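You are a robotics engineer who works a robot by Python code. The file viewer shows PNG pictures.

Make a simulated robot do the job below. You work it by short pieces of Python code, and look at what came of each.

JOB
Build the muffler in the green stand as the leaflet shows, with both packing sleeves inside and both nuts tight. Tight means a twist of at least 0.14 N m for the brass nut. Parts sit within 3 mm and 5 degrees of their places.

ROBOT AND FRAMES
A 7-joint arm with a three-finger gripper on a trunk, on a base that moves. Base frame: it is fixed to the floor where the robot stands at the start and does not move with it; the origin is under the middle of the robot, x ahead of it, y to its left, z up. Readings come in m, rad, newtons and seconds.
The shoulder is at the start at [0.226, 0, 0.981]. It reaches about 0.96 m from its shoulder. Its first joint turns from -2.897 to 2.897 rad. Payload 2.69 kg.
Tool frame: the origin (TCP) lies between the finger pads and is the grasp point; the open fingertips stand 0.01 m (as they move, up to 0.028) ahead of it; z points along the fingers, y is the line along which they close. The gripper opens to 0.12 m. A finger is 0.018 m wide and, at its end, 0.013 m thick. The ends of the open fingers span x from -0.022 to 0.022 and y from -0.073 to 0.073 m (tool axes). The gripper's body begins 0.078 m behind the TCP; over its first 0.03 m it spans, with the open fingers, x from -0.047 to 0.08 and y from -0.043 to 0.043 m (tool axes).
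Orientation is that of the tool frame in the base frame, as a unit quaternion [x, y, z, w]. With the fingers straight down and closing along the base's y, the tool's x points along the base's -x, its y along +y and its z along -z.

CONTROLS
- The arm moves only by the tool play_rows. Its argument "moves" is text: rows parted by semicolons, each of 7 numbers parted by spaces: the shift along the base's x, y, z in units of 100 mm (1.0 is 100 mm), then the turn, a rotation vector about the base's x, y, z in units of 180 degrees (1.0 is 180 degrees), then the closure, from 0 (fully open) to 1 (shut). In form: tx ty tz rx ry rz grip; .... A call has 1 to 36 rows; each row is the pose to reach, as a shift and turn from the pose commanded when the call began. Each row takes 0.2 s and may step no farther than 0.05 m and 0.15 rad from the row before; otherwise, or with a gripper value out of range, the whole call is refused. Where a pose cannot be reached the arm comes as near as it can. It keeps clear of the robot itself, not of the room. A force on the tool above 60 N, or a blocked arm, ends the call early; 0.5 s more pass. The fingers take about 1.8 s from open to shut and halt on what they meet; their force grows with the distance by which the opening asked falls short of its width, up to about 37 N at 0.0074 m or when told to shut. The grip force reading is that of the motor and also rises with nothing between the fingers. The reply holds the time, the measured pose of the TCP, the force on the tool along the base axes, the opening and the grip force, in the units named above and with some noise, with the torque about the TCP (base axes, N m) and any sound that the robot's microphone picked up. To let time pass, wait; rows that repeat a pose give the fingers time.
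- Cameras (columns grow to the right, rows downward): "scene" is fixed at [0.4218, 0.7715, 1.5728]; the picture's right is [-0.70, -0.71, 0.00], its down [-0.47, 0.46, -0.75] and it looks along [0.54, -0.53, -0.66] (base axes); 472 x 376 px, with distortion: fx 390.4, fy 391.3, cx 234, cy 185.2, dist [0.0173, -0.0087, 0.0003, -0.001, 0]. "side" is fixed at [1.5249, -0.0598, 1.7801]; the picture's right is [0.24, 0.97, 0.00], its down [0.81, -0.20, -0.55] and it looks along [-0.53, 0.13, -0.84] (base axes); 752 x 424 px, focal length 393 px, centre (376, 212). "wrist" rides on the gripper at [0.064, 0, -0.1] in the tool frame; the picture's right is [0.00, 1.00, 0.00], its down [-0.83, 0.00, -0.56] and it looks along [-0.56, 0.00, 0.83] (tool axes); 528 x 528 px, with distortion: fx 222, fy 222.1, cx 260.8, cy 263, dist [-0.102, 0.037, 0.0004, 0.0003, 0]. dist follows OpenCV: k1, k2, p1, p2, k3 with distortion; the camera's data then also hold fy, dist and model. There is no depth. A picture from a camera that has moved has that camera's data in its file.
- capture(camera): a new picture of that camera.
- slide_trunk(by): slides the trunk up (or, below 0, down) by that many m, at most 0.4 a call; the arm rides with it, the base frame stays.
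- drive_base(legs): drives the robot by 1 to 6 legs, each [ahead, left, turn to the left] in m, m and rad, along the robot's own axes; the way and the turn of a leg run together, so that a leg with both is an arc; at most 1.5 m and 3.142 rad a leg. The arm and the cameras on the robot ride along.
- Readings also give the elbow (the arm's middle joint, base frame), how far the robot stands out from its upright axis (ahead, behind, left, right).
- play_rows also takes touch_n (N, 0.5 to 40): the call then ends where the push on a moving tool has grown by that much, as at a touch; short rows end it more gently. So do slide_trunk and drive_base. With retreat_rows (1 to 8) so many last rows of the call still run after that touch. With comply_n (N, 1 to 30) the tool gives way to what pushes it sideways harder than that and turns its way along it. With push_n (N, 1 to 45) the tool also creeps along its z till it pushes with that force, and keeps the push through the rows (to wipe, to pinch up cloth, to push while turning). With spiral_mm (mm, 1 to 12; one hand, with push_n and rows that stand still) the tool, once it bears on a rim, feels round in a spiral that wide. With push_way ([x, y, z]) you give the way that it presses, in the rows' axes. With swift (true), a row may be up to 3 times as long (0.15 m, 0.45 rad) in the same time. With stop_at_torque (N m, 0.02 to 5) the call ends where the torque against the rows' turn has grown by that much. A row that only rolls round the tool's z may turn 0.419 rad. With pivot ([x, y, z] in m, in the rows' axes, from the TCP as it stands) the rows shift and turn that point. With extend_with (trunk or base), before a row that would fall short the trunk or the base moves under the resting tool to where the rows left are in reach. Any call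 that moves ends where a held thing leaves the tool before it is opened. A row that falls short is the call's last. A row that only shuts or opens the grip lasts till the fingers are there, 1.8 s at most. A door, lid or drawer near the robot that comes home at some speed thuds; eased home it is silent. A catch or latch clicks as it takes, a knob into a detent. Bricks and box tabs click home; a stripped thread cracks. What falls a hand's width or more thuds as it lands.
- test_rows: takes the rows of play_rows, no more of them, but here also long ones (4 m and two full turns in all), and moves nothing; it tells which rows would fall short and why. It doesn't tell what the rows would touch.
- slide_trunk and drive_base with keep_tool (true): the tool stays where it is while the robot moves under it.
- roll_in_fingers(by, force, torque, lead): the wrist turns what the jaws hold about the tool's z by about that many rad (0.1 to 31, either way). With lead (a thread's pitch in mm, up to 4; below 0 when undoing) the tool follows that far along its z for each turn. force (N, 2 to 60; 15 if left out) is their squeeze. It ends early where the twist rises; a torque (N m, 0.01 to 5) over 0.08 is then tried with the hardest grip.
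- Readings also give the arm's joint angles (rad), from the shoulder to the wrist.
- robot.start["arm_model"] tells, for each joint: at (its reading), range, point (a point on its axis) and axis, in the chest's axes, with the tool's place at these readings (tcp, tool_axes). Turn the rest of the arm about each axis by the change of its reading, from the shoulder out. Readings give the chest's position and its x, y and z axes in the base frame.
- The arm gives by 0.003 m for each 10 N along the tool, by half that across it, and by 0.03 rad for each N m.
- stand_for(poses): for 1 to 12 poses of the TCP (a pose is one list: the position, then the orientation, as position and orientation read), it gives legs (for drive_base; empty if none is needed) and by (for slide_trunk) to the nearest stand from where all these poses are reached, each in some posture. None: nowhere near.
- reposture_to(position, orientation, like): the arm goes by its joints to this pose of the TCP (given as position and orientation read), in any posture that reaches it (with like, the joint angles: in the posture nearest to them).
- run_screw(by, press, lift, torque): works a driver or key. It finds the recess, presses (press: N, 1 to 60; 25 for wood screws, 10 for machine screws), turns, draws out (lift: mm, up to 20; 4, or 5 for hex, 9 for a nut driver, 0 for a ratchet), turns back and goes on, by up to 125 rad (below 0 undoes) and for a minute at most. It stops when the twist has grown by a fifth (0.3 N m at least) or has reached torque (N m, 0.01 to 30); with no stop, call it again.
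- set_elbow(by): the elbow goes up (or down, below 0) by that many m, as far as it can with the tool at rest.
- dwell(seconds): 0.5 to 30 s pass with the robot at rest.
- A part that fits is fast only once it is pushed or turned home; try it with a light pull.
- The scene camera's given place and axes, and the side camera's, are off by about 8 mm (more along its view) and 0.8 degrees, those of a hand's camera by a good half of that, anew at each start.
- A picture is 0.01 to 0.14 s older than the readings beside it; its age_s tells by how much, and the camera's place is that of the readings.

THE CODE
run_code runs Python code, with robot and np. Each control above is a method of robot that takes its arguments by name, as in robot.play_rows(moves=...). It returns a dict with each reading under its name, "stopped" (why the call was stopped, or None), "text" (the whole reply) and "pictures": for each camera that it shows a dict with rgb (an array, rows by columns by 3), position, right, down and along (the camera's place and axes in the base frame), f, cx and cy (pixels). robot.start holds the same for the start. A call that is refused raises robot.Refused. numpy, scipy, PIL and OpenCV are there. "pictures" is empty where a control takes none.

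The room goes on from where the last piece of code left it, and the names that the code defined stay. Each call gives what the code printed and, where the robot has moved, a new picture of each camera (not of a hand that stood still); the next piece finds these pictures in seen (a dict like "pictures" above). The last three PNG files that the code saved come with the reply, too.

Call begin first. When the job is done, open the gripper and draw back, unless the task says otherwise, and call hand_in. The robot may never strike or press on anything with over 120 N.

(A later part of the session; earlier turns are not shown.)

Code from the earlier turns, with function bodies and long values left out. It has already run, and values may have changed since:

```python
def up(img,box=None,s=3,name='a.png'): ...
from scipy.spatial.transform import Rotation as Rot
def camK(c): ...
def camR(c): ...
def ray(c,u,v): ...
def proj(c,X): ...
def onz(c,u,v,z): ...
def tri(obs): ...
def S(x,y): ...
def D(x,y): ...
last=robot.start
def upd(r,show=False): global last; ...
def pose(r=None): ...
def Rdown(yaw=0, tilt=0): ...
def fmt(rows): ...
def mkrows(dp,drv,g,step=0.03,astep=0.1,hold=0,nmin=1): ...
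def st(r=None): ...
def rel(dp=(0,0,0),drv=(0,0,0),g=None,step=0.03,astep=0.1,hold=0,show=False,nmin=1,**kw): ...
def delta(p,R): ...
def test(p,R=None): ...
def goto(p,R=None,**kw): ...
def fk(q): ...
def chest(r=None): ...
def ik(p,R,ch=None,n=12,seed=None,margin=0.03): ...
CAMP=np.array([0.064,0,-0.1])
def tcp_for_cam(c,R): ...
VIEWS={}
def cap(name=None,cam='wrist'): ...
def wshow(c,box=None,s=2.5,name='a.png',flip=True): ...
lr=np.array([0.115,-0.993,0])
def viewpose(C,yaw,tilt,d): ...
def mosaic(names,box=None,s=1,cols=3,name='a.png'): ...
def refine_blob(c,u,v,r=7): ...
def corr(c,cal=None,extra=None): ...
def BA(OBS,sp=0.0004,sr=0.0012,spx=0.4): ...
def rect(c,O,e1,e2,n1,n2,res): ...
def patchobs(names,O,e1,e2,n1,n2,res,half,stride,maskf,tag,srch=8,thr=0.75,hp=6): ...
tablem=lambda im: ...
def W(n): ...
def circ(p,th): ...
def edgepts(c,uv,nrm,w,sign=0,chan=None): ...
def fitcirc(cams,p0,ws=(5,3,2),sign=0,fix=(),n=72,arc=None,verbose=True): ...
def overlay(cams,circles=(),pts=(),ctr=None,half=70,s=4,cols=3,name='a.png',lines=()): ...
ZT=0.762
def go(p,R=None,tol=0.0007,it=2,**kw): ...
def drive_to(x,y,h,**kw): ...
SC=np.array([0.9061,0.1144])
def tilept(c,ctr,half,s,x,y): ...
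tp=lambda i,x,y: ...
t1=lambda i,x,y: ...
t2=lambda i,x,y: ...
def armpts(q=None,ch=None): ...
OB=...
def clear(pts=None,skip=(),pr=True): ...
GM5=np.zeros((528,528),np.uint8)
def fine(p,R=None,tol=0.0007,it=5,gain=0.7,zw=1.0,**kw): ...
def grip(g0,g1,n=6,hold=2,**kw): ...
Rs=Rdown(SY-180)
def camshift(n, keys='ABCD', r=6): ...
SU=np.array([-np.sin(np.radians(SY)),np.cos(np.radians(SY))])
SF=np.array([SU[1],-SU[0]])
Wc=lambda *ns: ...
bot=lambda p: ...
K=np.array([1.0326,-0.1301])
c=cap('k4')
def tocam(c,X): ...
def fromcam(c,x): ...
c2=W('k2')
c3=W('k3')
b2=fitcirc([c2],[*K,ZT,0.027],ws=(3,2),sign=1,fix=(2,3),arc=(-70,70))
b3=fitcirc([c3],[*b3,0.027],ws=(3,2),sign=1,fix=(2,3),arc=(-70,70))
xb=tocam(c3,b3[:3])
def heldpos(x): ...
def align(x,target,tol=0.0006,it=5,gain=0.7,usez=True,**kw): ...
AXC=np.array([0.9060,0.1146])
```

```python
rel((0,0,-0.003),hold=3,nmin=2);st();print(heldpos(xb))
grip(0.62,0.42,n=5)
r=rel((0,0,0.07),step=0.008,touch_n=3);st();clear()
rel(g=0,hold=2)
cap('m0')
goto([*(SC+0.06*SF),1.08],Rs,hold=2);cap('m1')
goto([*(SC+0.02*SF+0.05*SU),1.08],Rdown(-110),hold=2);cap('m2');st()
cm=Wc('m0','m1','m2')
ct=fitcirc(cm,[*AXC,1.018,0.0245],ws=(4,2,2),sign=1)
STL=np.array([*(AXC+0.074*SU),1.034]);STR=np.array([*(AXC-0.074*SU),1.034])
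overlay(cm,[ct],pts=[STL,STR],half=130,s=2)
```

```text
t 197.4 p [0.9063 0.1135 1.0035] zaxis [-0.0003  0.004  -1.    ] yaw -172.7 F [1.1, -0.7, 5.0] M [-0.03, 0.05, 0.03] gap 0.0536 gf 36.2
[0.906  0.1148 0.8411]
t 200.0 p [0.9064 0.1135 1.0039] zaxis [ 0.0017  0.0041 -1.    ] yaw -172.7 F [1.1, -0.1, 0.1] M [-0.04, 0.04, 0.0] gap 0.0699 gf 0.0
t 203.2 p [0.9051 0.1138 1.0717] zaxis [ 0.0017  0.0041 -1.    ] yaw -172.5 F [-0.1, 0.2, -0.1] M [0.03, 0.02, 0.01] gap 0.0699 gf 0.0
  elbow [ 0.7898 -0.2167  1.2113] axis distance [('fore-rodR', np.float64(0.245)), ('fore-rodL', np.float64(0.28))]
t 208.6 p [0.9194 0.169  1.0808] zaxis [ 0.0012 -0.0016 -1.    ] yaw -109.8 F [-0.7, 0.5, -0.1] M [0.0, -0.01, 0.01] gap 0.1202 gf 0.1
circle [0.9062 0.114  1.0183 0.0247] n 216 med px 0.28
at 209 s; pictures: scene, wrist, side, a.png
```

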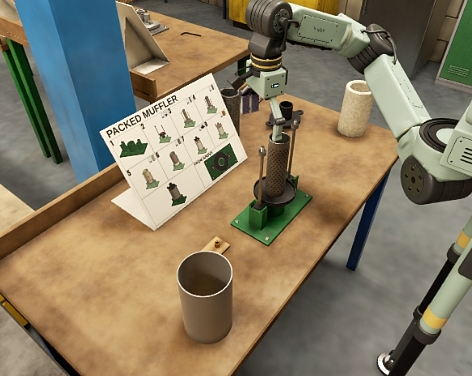

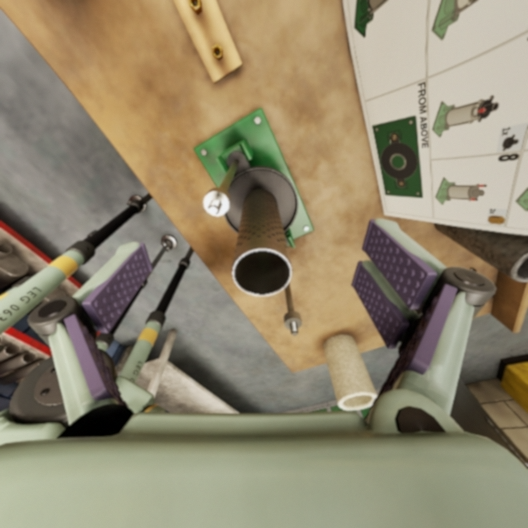

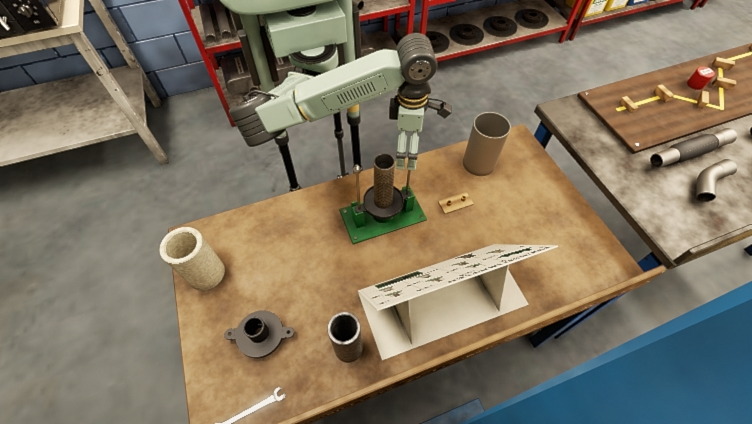

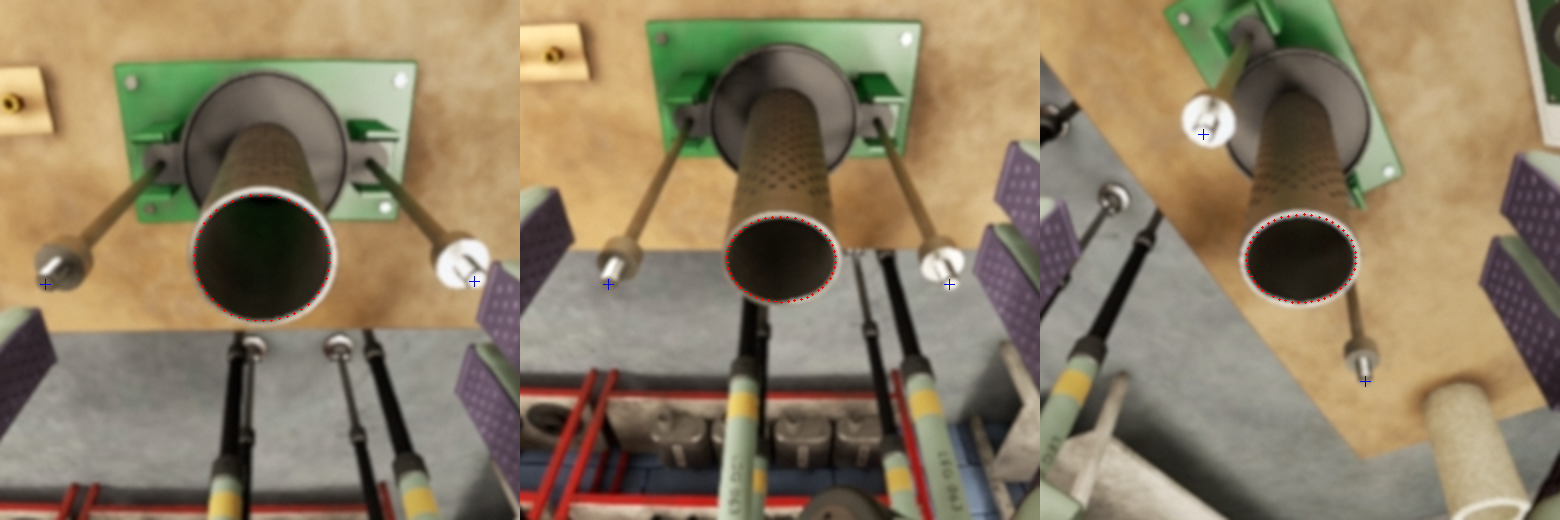

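```python
OB['muff']=(*AXC,0.056,1.02)
def chest_at(x,y,h,z=1.03):
    R=Rot.from_euler('z',h).as_matrix();return np.array([x,y,0])+R@np.array([0.126,0,z]),R
def swivel_ik(p,R,ch):
    # analytic: best joint margin over the elbow's circle, elbow out to the right
    cp,cR=ch;s=cp+cR@np.array([0.1,0,0]);z=R.apply([0,0,1]);w=np.array(p)-0.2354*z
    d=np.linalg.norm(w-s)
    if d>0.718: return -9,None
    u=(w-s)/d;r=np.sqrt(0.362**2-d*d/4);a=np.cross(u,[0,0,1]);a/=np.linalg.norm(a);b=np.cross(a,u)
    best=(-9,None)
    for ph in np.radians(np.arange(-40,91,2)):
        e=(s+w)/2+r*(np.cos(ph)*a+np.sin(ph)*b)
        j2=np.arccos(-(e-s)[2]/0.362);j6=np.arccos(np.clip((w-e)@z/0.362,-1,1))
        m=min(2.164-j2,2.007-j6)
        if m>best[0]: best=(m,e)
    return best
for bx,by in [(0.335,-0.03),(0.25,-0.03),(0.30,-0.2),(0.34,-0.3),(0.2,0.1)]:
    print(bx,by)
    for th in (15,20,25,30,40):
        print('  ',th,[(ps,round(float(swivel_ik([*AXC,1.205],Rdown(ps,th),chest_at(bx,by,0.12))[0]),2)) for ps in (7,30,45,67,82,97)])
```

```text
0.335 -0.03
   15 [(7, -0.03), (30, 0.02), (45, 0.04), (67, 0.05), (82, 0.05), (97, 0.04)]
   20 [(7, -0.01), (30, 0.05), (45, 0.09), (67, 0.1), (82, 0.1), (97, 0.08)]
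   25 [(7, 0.01), (30, 0.09), (45, 0.13), (67, 0.15), (82, 0.15), (97, 0.13)]
   30 [(7, 0.02), (30, 0.13), (45, 0.18), (67, 0.21), (82, 0.21), (97, 0.17)]
   40 [(7, 0.06), (30, 0.2), (45, 0.27), (67, 0.32), (82, 0.32), (97, 0.28)]
0.25 -0.03
   15 [(7, -0.01), (30, 0.03), (45, 0.04), (67, 0.05), (82, 0.04), (97, 0.02)]
   20 [(7, 0.02), (30, 0.07), (45, 0.09), (67, 0.1), (82, 0.09), (97, 0.06)]
   25 [(7, 0.05), (30, 0.12), (45, 0.14), (67, 0.15), (82, 0.13), (97, 0.1)]
   30 [(7, 0.08), (30, 0.15), (45, 0.19), (67, 0.21), (82, 0.19), (97, 0.15)]
   40 [(7, 0.13), (30, 0.25), (45, 0.3), (67, 0.32), (82, 0.3), (97, 0.24)]
0.3 -0.2
   15 [(7, -0.04), (30, 0.0), (45, 0.02), (67, 0.05), (82, 0.05), (97, 0.04)]
   20 [(7, -0.02), (30, 0.03), (45, 0.07), (67, 0.1), (82, 0.1), (97, 0.09)]
   25 [(7, -0.01), (30, 0.06), (45, 0.1), (67, 0.15), (82, 0.15), (97, 0.15)]
   30 [(7, 0.0), (30, 0.1), (45, 0.15), (67, 0.2), (82, 0.21), (97, 0.2)]
   40 [(7, 0.02), (30, 0.16), (45, 0.23), (67, 0.31), (82, 0.32), (97, 0.31)]
0.34 -0.3
   15 [(7, -0.05), (30, -0.01), (45, 0.02), (67, 0.04), (82, 0.05), (97, 0.05)]
   20 [(7, -0.04), (30, 0.01), (45, 0.05), (67, 0.09), (82, 0.1), (97, 0.1)]
   25 [(7, -0.03), (30, 0.05), (45, 0.08), (67, 0.13), (82, 0.15), (97, 0.15)]
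   30 [(7, -0.03), (30, 0.06), (45, 0.12), (67, 0.19), (82, 0.2), (97, 0.21)]
   40 [(7, -0.02), (30, 0.11), (45, 0.19), (67, 0.29), (82, 0.32), (97, 0.32)]
0.2 0.1
   15 [(7, 0.03), (30, 0.05), (45, 0.05), (67, 0.03), (82, 0.0), (97, -0.03)]
   20 [(7, 0.07), (30, 0.1), (45, 0.1), (67, 0.08), (82, 0.05), (97, -0.0)]
   25 [(7, 0.11), (30, 0.15), (45, 0.15), (67, 0.13), (82, 0.08), (97, 0.03)]
   30 [(7, 0.16), (30, 0.21), (45, 0.21), (67, 0.18), (82, 0.13), (97, 0.05)]
   40 [(7, 0.23), (30, 0.31), (45, 0.32), (67, 0.29), (82, 0.22), (97, 0.11)]
at 209 s; pictures: none, as the robot has not moved
```

```python
BR,er=tri([(W('c0'),324,54),(W('c2'),325,148),(W('c3'),178,124),(W('c1'),315,246)]);print(BR,er)
TR,er=tri([(W('leafR'),420-1265/4.5,400-37/4.5),(W('v0'),205,408)]);print(TR,er)
def Rlean(psi,th=30): return Rdown(psi-180,-th)
print(Rlean(70).apply([0,0,1]),Rlean(70).apply(CAMP))
goto([1.0,0.06,1.12],Rlean(70),step=0.025);st();clear();print(last['joint angles'])
drive_to(0.355,-0.18,0.12);st();clear()
test([1.27,-0.10,1.02],Rlean(75))
```

```text
[ 1.1304 -0.0128  0.7692] [0.0026361264244055002, 0.002036642778393526, 0.0013496971287014757, 0.000922379341991131]
[1.2747 0.0063 1.0275] [0.00011295506266623504, 0.00011295506266618033]
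[ 0.171   0.4698 -0.866 ] [0.0019 0.0051 0.1186]
t 210.2 p [1.0024 0.0559 1.1185] zaxis [ 0.1668  0.4688 -0.8674] yaw -109.9 F [0.4, 0.0, 0.8] M [0.02, 0.02, -0.01] gap 0.1202 gf 0.2
  elbow [ 0.7851 -0.2792  1.1021] axis distance [('upper-white', np.float64(0.249)), ('fore-white', np.float64(0.249))]
[1.103, 1.716, -0.867, 1.817, -1.091, 1.682, -0.166]
base [0.3589, -0.1794, 0.13] [0.743, 0.306, 0.306, 0.377]
t 212.1 p [ 1.0201 -0.094   1.1181] zaxis [ 0.1735  0.4753 -0.8625] yaw -109.9 F [0.0, 0.3, 0.5] M [-0.01, 0.04, -0.01] gap 0.1202 gf 0.1
  elbow [ 0.8033 -0.4304  1.1019] axis distance [('upper-white', np.float64(0.208)), ('fore-white', np.float64(0.208))]
every row is in reach
at 212 s; pictures: scene, wrist, side
```

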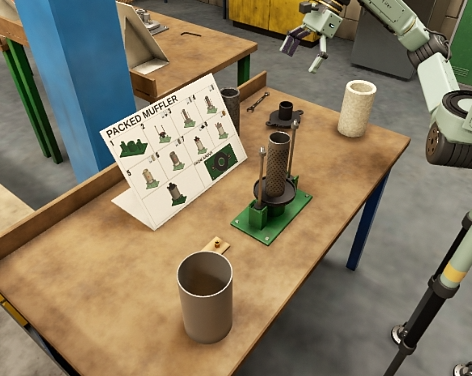

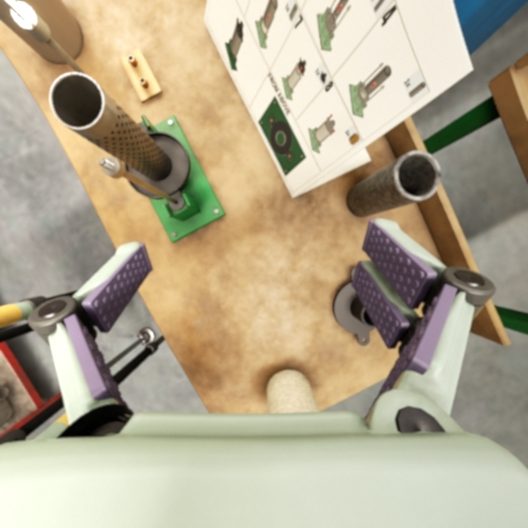

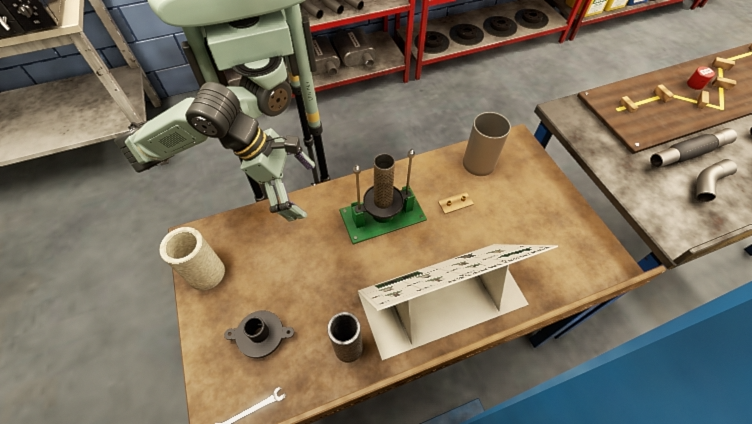

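```python
cap('d0')
LEAF=np.array([BR+(TR-BR)*b-lr*a for a in np.linspace(0,0.42,18) for b in np.linspace(0,1,12)])
goto([1.15,-0.15,1.04],Rlean(80),hold=1);upd(robot.set_elbow(by=0.08));st();clear();cap('d1')
goto([1.255,-0.17,1.01],Rlean(80),hold=2);st();clear();cap('d2')
goto([1.268,-0.085,1.0],Rlean(80),hold=2);st();clear();cap('d3')
mosaic(['d0','d1','d2','d3'],cols=2,s=1.3)
```

```text
t 215.0 p [ 1.1497 -0.1517  1.043 ] zaxis [ 0.0876  0.4928 -0.8657] yaw -99.8 F [-0.5, 0.8, 1.2] M [0.04, 0.02, -0.02] gap 0.1202 gf 0.1
  elbow [ 0.8116 -0.4085  1.1447] axis distance [('fore-white', np.float64(0.236)), ('upper-white', np.float64(0.239))]
t 216.4 p [ 1.2522 -0.1692  1.0044] zaxis [ 0.0849  0.4917 -0.8666] yaw -100.2 F [-0.2, 0.9, 0.5] M [-0.03, -0.06, 0.02] gap 0.1202 gf 0.0
  elbow [ 0.8852 -0.33    1.1186] axis distance [('upper-white', np.float64(0.198)), ('fore-white', np.float64(0.198))]
t 217.6 p [ 1.2705 -0.0847  1.0009] zaxis [ 0.0861  0.4904 -0.8672] yaw -100.2 F [0.0, 0.7, 0.4] M [-0.02, 0.03, -0.02] gap 0.1202 gf 0.0
  elbow [ 0.9083 -0.2829  1.1183] axis distance [('upper-white', np.float64(0.207)), ('fore-white', np.float64(0.207))]
at 218 s; pictures: scene, wrist, side, a.png
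```

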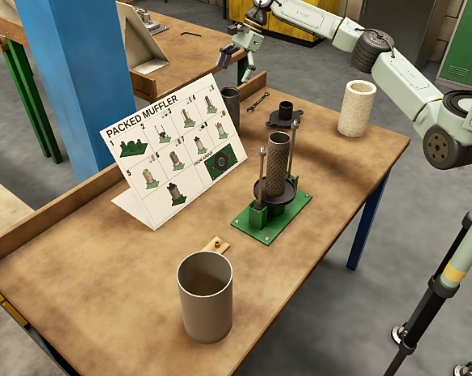

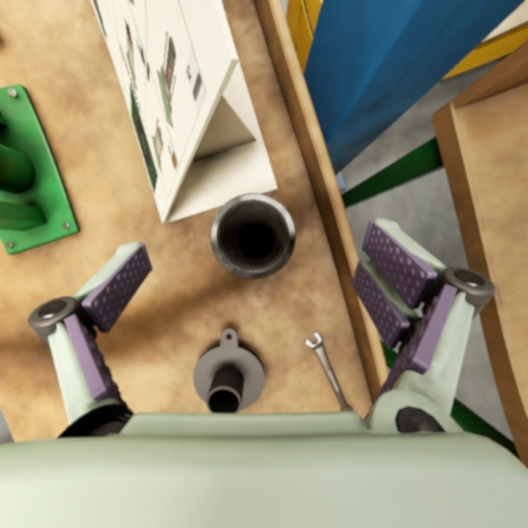

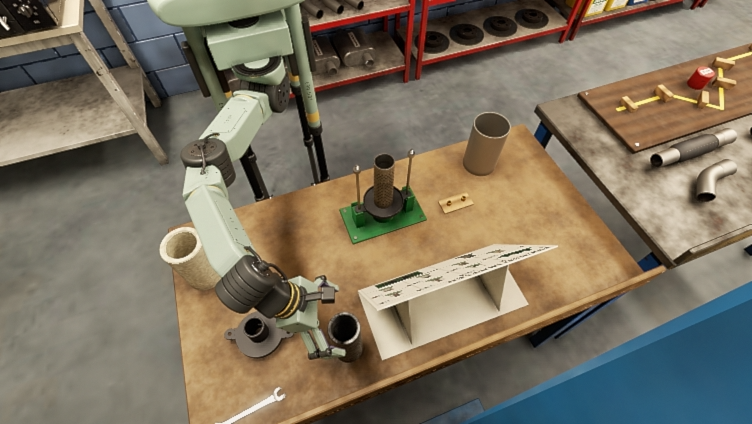

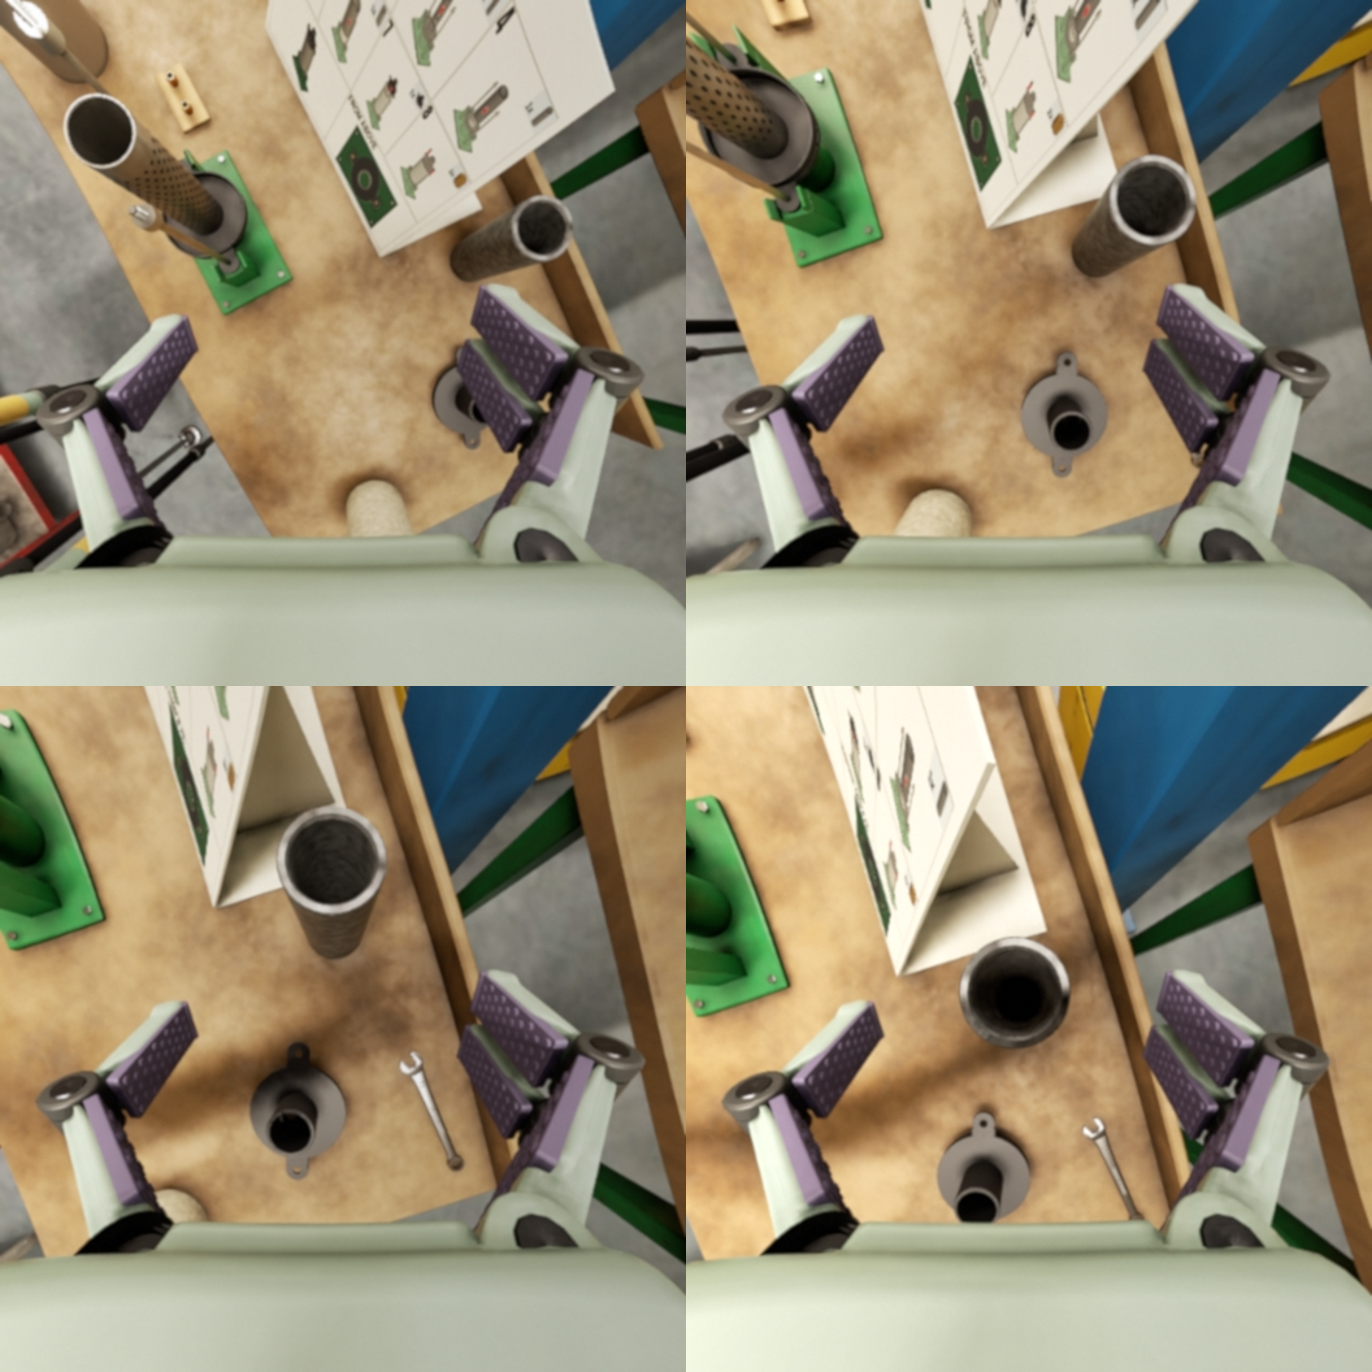

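```python
cd=Wc('d0','d1','d2','d3')
X,er=tri([(cd[0],541/1.3,229/1.3),(cd[1],(1150-686)/1.3,200/1.3),(cd[2],331/1.3,(860-686)/1.3),(cd[3],253,236)]);print(X,er)
di=fitcirc(cd,[*X[:2],0.934,0.029],ws=(3,2,2),sign=1);do=fitcirc(cd,di+[0,0,0,0.006],ws=(2,2),sign=-1)
overlay(cd,[di,do,bot(do)],half=70,s=5,cols=2)
```

```text
[ 1.2711 -0.0667  0.9323] [0.0004384950172060495, 0.000433020239573774, 0.00048403390781535813, 0.0007439275857053112]
circle [ 1.272  -0.0667  0.9352  0.0297] n 263 med px 0.53
circle [ 1.2725 -0.0662  0.9335  0.0355] n 213 med px 0.50
at 218 s; pictures: a.png
```

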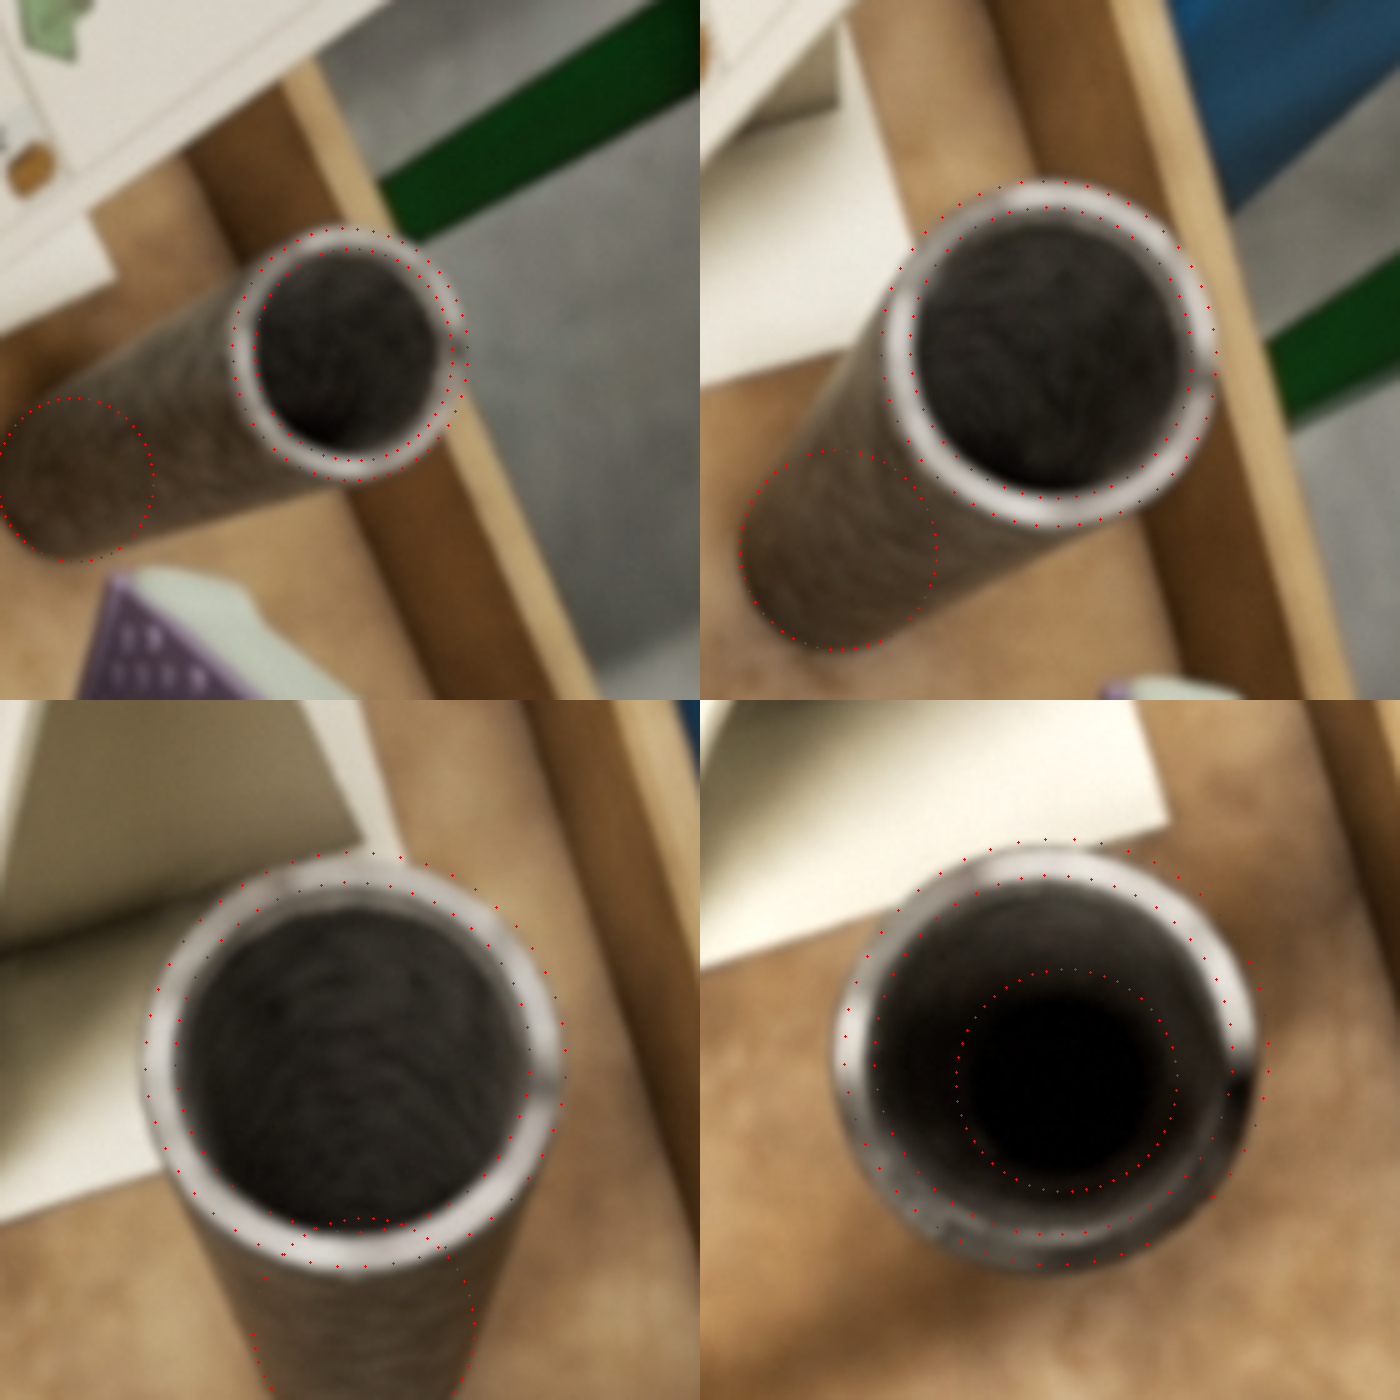

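```python
DK=np.array([1.2715,-0.0666]);Rd=Rlean(80)
goto([*DK,0.975],Rd,g=0.2,step=0.01,hold=2);fine([*DK,0.97],Rd,it=2,gain=0.6,zw=0)
r=rel((0,0,0.916-pose()[0][2]),step=0.005,touch_n=2);st();clear()
fine([*DK,0.916],Rd,it=2,gain=0.6,tol=0.001,touch_n=2)
c=cap('d4');c['gm']=GM5
d4=fitcirc([W('d4')],[*DK,0.934,0.035],ws=(4,3,2),sign=0,fix=(2,3))
overlay([W('d4')],[d4],half=150,s=3)
```

```text
t 220.2 p [ 1.2724 -0.0666  0.9703] zaxis [ 0.087   0.4888 -0.868 ] yaw -100.1 F [0.5, -0.2, -0.4] M [0.02, 0.01, -0.04] gap 0.0961 gf 0.2
t 222.8 p [ 1.2724 -0.0676  0.9162] zaxis [ 0.087   0.4888 -0.868 ] yaw -100.1 F [0.3, 0.0, -0.3] M [-0.01, -0.03, -0.01] gap 0.0961 gf 0.1
  elbow [ 0.911  -0.2979  1.0761] axis distance [('upper-white', np.float64(0.164)), ('fore-white', np.float64(0.164))]
t 224.4 p [ 1.2708 -0.067   0.9169] zaxis [ 0.0842  0.4933 -0.8658] yaw -99.7 F [-0.3, 0.0, -0.3] M [-0.02, 0.03, 0.04] gap 0.0961 gf 0.1
circle [ 1.2715 -0.0665  0.934   0.035 ] n 44 med px 0.42
at 224 s; pictures: scene, wrist, side, a.png
```

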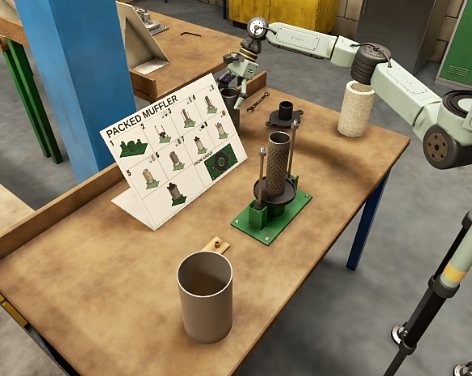

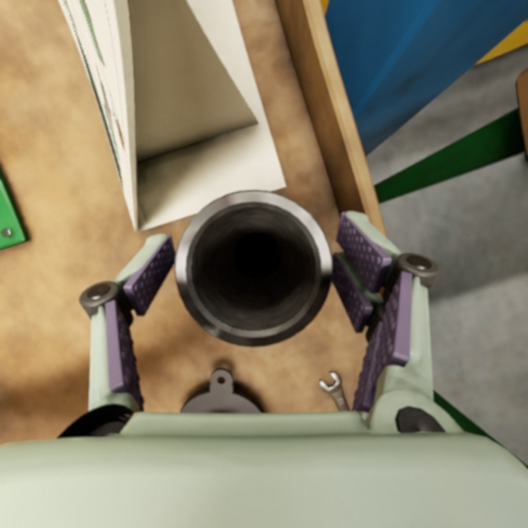

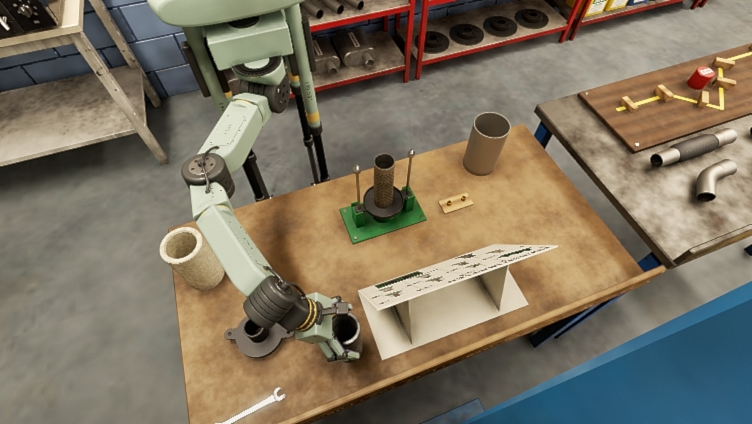

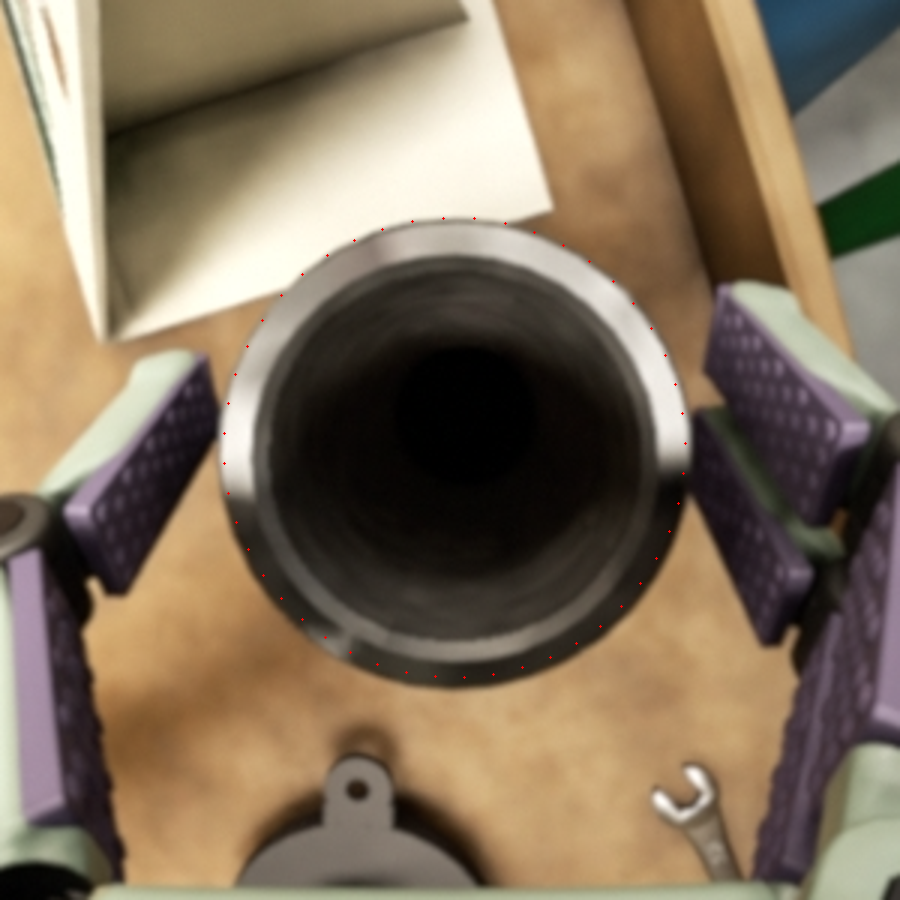

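```python
grip(0.2,0.37,n=4,hold=1);grip(0.37,0.445,n=1,hold=3)
c=cap('d5');c['gm']=GM5
rel((0,0,0.03),step=0.008,hold=3);st()
c=cap('d6');c['gm']=GM5
mosaic(['d4','d5','d6'],box=(154,160,364,370),s=2.5)
```

```text
t 226.4 p [ 1.2707 -0.0668  0.9169] zaxis [ 0.0842  0.4933 -0.8658] yaw -99.7 F [0.6, 0.8, 0.2] M [-0.01, -0.03, -0.02] gap 0.076 gf 0.0
t 227.6 p [ 1.2708 -0.0669  0.917 ] zaxis [ 0.0842  0.4933 -0.8658] yaw -99.7 F [-0.5, -0.6, -0.7] M [0.01, 0.06, 0.03] gap 0.0701 gf 14.2
t 229.1 p [ 1.2733 -0.0666  0.9458] zaxis [ 0.0842  0.4933 -0.8658] yaw -99.7 F [-0.2, 0.3, -0.2] M [0.0, 0.01, -0.01] gap 0.0701 gf 14.5
at 229 s; pictures: scene, wrist, side, a.png
```

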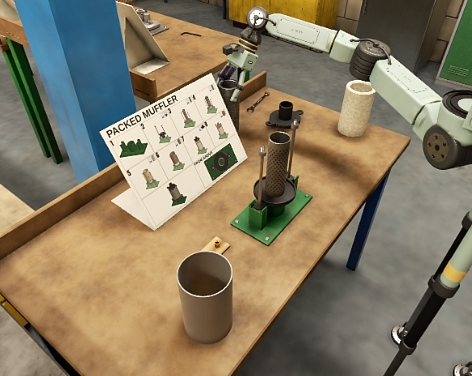

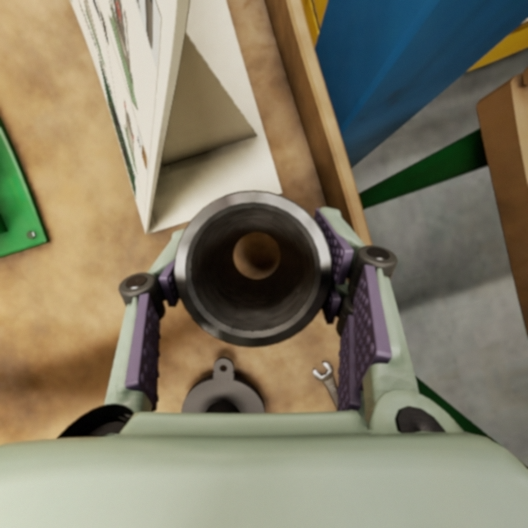

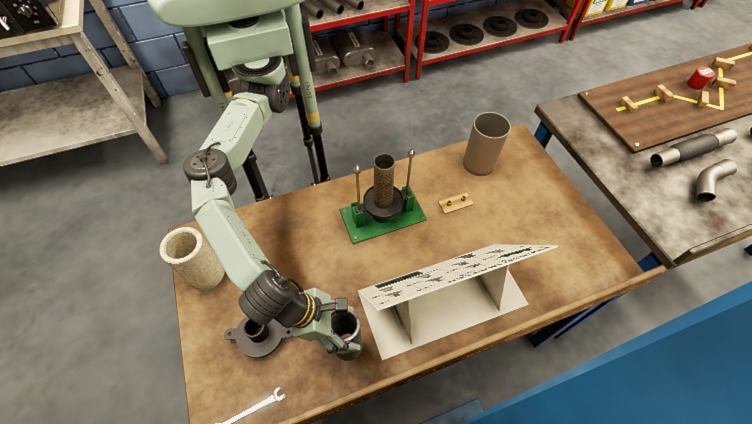

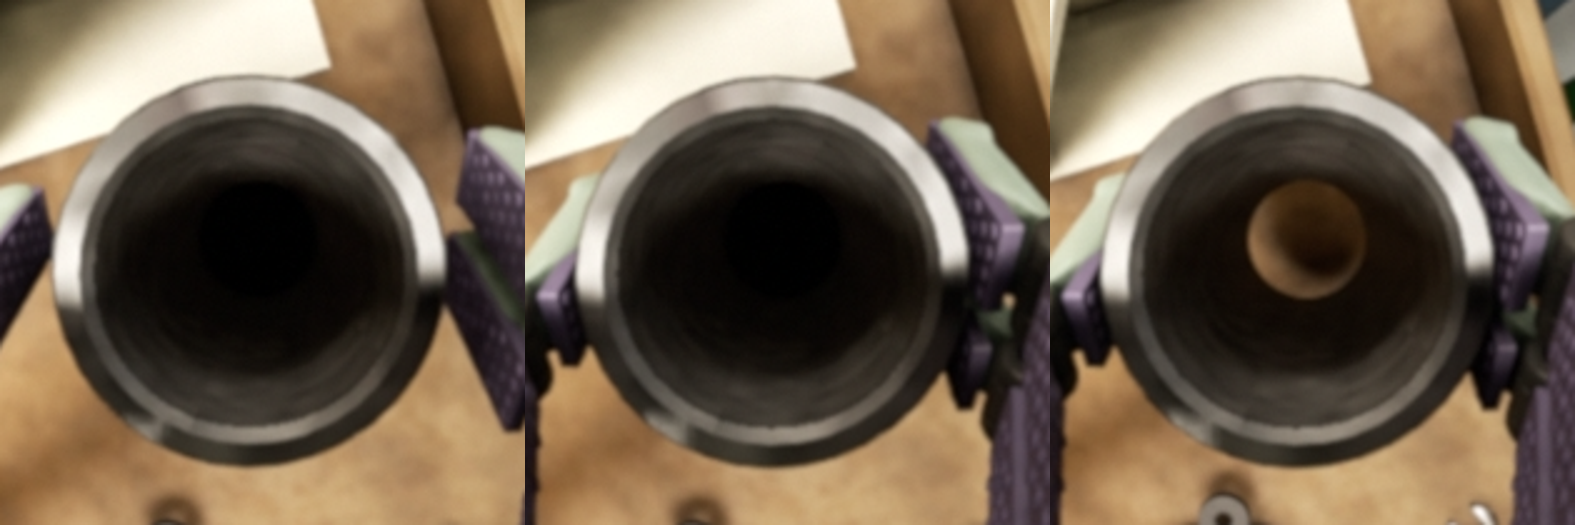

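```python
c6=W('d6');zb=ZT+pose()[0][2]-0.917
db=fitcirc([c6],[*pose()[0][:2],zb,0.028],ws=(4,3,2),sign=-1,fix=(2,))
dt=fitcirc([c6],[*pose()[0][:2],zb+0.172,0.0355],ws=(4,3,2),sign=0,fix=(2,))
xb=tocam(c6,db[:3]);xt=tocam(c6,dt[:3])
del OB['dark']
goto([1.24,-0.12,1.03],Rd,step=0.02)
goto([1.10,-0.12,1.14],Rlean(70),step=0.02);st();clear()
drive_to(0.28,-0.08,0.12);st();clear()
test([1.0,0.0,1.205],Rlean(67))
test([*AXC,1.205],Rlean(67))
```

```text
circle [ 1.2726 -0.0671  0.7908  0.0289] n 72 med px 0.02
circle [ 1.273  -0.0673  0.9628  0.0361] n 70 med px 0.27
t 233.2 p [ 1.0975 -0.1206  1.1391] zaxis [ 0.1671  0.4673 -0.8682] yaw -110.4 F [-0.3, -0.6, -1.5] M [0.01, 0.0, 0.01] gap 0.0701 gf 13.7
  elbow [ 0.7947 -0.4085  1.1719] axis distance [('upper-white', np.float64(0.271)), ('fore-white', np.float64(0.271))]
base [0.2794, -0.0823, 0.12] [0.797, 0.306, 0.306, 0.349]
t 235.0 p [ 1.0181 -0.0253  1.14  ] zaxis [ 0.1754  0.4649 -0.8678] yaw -111.1 F [-0.3, 0.2, -1.7] M [0.0, -0.03, -0.02] gap 0.0701 gf 13.9
  elbow [ 0.7123 -0.3122  1.1713] axis distance [('fore-white', np.float64(0.332)), ('upper-white', np.float64(0.332))]
every row is in reach
every row is in reach
at 235 s; pictures: scene, wrist, side
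```

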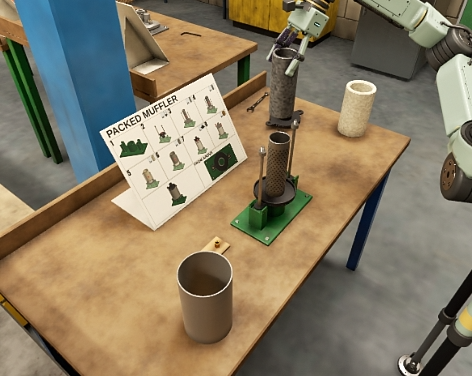

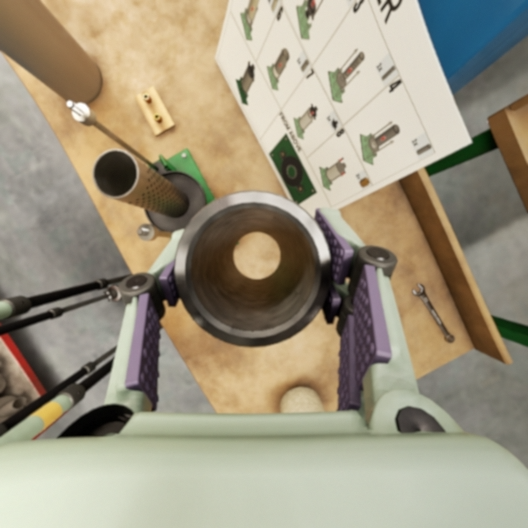

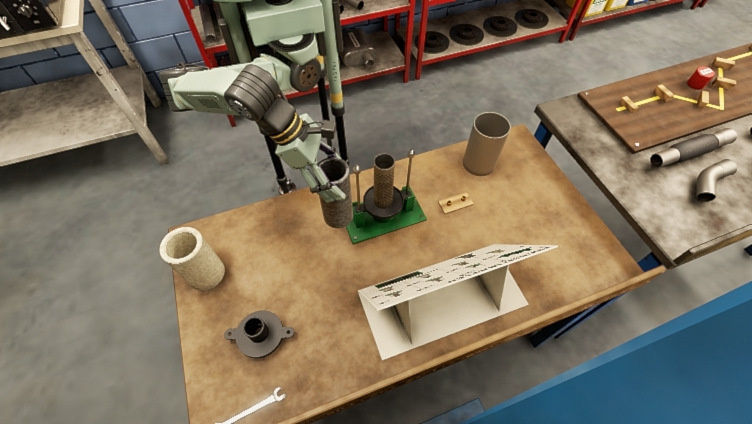

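```python
Ri=Rlean(67)
goto([1.0,0.0,1.205],Ri,step=0.02,hold=1);st();print(heldpos(xb))
assert heldpos(xb)[2]>1.044
goto([*AXC,1.205],Ri,step=0.015,hold=2);st();clear()
def plumb(xb,xt,tol=0.004):
    cap('tmp');c=W('tmp');a=fromcam(c,xt)-fromcam(c,xb);a/=np.linalg.norm(a)
    rv=np.cross(a,[0,0,1]);print('axis',a)
    if np.linalg.norm(rv)>tol: rel((0,0,0),rv,hold=2)
plumb(xb,xt)
CT=np.array([0.9062,0.1141])
align(xb,[*CT,1.032])
VIEWS['d7']=VIEWS['tmp'];c=W('d7');print(fromcam(c,xb),fromcam(c,xt))
overlay([c],[np.array([*fromcam(c,xb),0.0289]),np.array([*CT,1.0183,0.0247])],half=45,s=10)
```

```text
t 236.4 p [1.0008 0.0004 1.2038] zaxis [ 0.1955  0.4608 -0.8657] yaw -113.0 F [0.7, 0.7, -1.7] M [0.03, 0.03, -0.02] gap 0.0701 gf 14.4
[ 1.0013 -0.0011  1.0504]
t 239.1 p [0.9055 0.1138 1.202 ] zaxis [ 0.1944  0.4623 -0.8651] yaw -113.0 F [0.3, -0.4, -1.5] M [0.01, 0.0, -0.02] gap 0.0701 gf 13.7
  elbow [ 0.7512 -0.2619  1.1904] axis distance [('fore-rodR', np.float64(0.326)), ('upper-white', np.float64(0.338))]
axis [ 0.0023 -0.0028  1.    ]
align err [-0.0005 -0.0003 -0.    ] its 5
t 242.9 p [0.9076 0.1171 1.1861] zaxis [ 0.1944  0.4623 -0.8651] yaw -113.0 F [-0.5, 0.1, -0.4] M [0.01, -0.01, 0.0] gap 0.0701 gf 14.7
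[0.9067 0.1144 1.032 ] [0.907  0.1143 1.204 ]
at 243 s; pictures: scene, wrist, side, a.png
```

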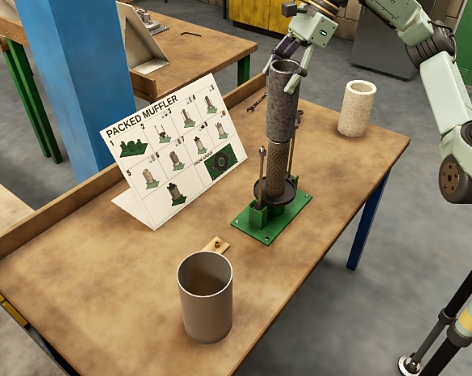

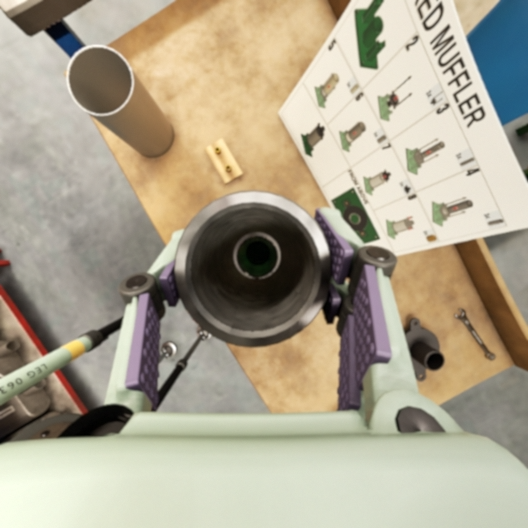

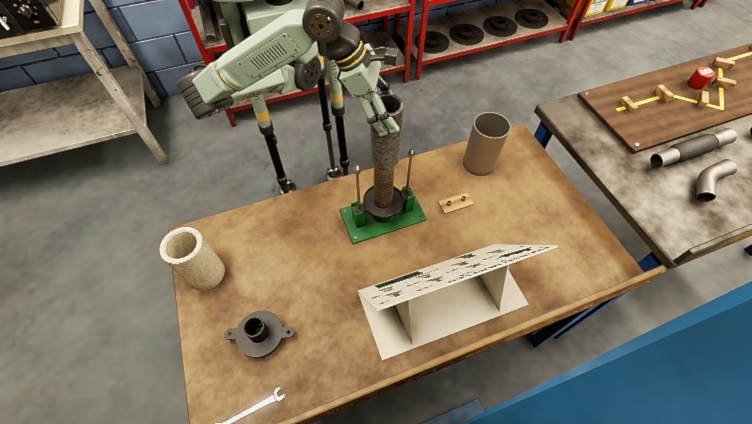

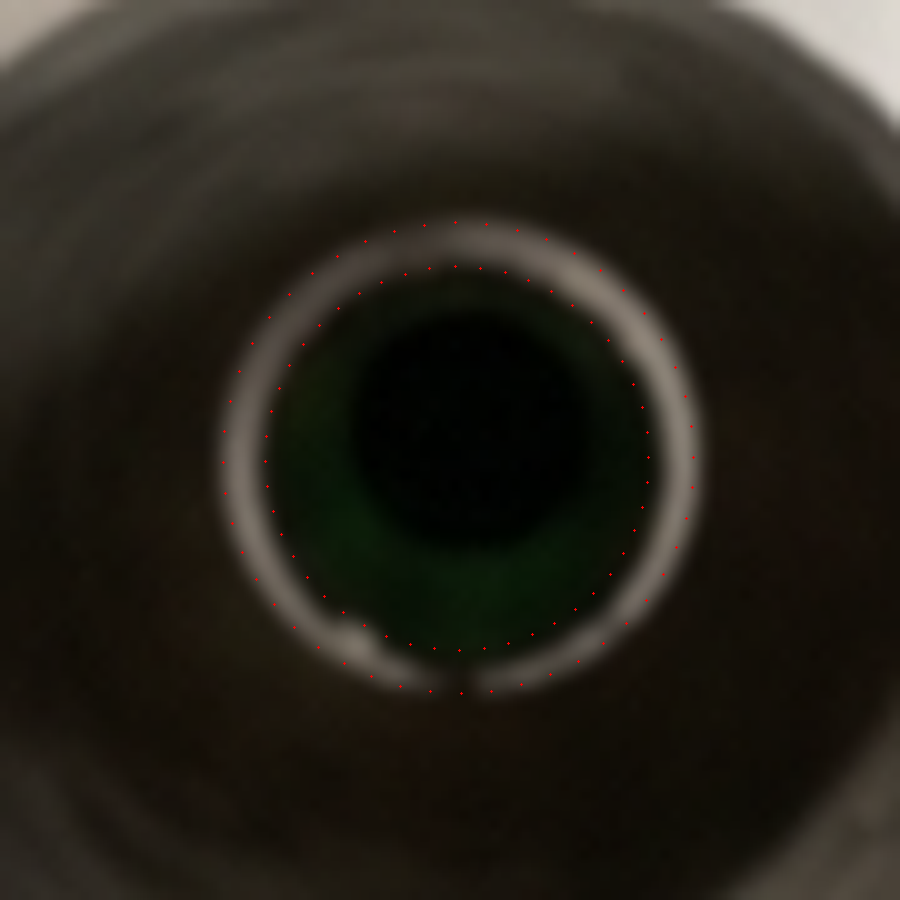

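```python
def slide_down(xb,zend,ctr,stage=0.03,touch=3.5,step=0.003,gain=0.6):
    while True:
        b=heldpos(xb)
        dz=max(zend-b[2],-stage)
        if dz>-0.001: break
        e=np.clip((np.array(ctr)-b[:2])*gain,-0.0012,0.0012)
        r=rel((*e,dz),step=step,touch_n=touch)
        print(heldpos(xb),end=' ');st()
        if r['stopped']: break
        if 'out of reach' in r['text']: print(r['text']);break
    clear()
slide_down(xb,0.88,CT)
```

```text
[0.907  0.1156 1.0035] t 245.4 p [0.9076 0.1159 1.1584] zaxis [ 0.1944  0.4623 -0.8651] yaw -113.0 F [-0.4, -0.8, -1.3] M [-0.03, 0.01, 0.02] gap 0.0701 gf 13.8
[0.9069 0.1141 0.9745] t 247.9 p [0.9072 0.1161 1.1281] zaxis [ 0.1944  0.4623 -0.8651] yaw -113.0 F [-0.6, -0.6, -1.3] M [-0.03, 0.0, -0.01] gap 0.0701 gf 14.0
[0.9066 0.113  0.9435] t 250.4 p [0.9086 0.1147 1.0968] zaxis [ 0.1944  0.4623 -0.8651] yaw -113.0 F [-0.4, -0.8, -0.7] M [0.0, 0.03, -0.01] gap 0.0701 gf 13.6
[0.9046 0.1142 0.9112] t 252.9 p [0.906  0.1159 1.0668] zaxis [ 0.1944  0.4623 -0.8651] yaw -113.0 F [0.6, 0.6, -0.5] M [0.02, 0.0, 0.0] gap 0.0701 gf 14.0
[0.9063 0.1132 0.8834] t 255.4 p [0.9068 0.1149 1.0378] zaxis [ 0.1939  0.4623 -0.8653] yaw -112.9 F [0.2, -0.6, -1.3] M [-0.02, 0.0, -0.03] gap 0.0701 gf 14.3
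[0.9062 0.1154 0.8787] t 256.3 p [0.9075 0.1177 1.0333] zaxis [ 0.1944  0.4623 -0.8651] yaw -113.0 F [-0.2, -0.4, -1.3] M [-0.04, 0.01, 0.0] gap 0.0701 gf 14.2
  elbow [ 0.7523 -0.3071  1.0961] axis distance [('fore-rodR', np.float64(0.204)), ('fore-muff', np.float64(0.223))]
at 256 s; pictures: scene, wrist, side
```

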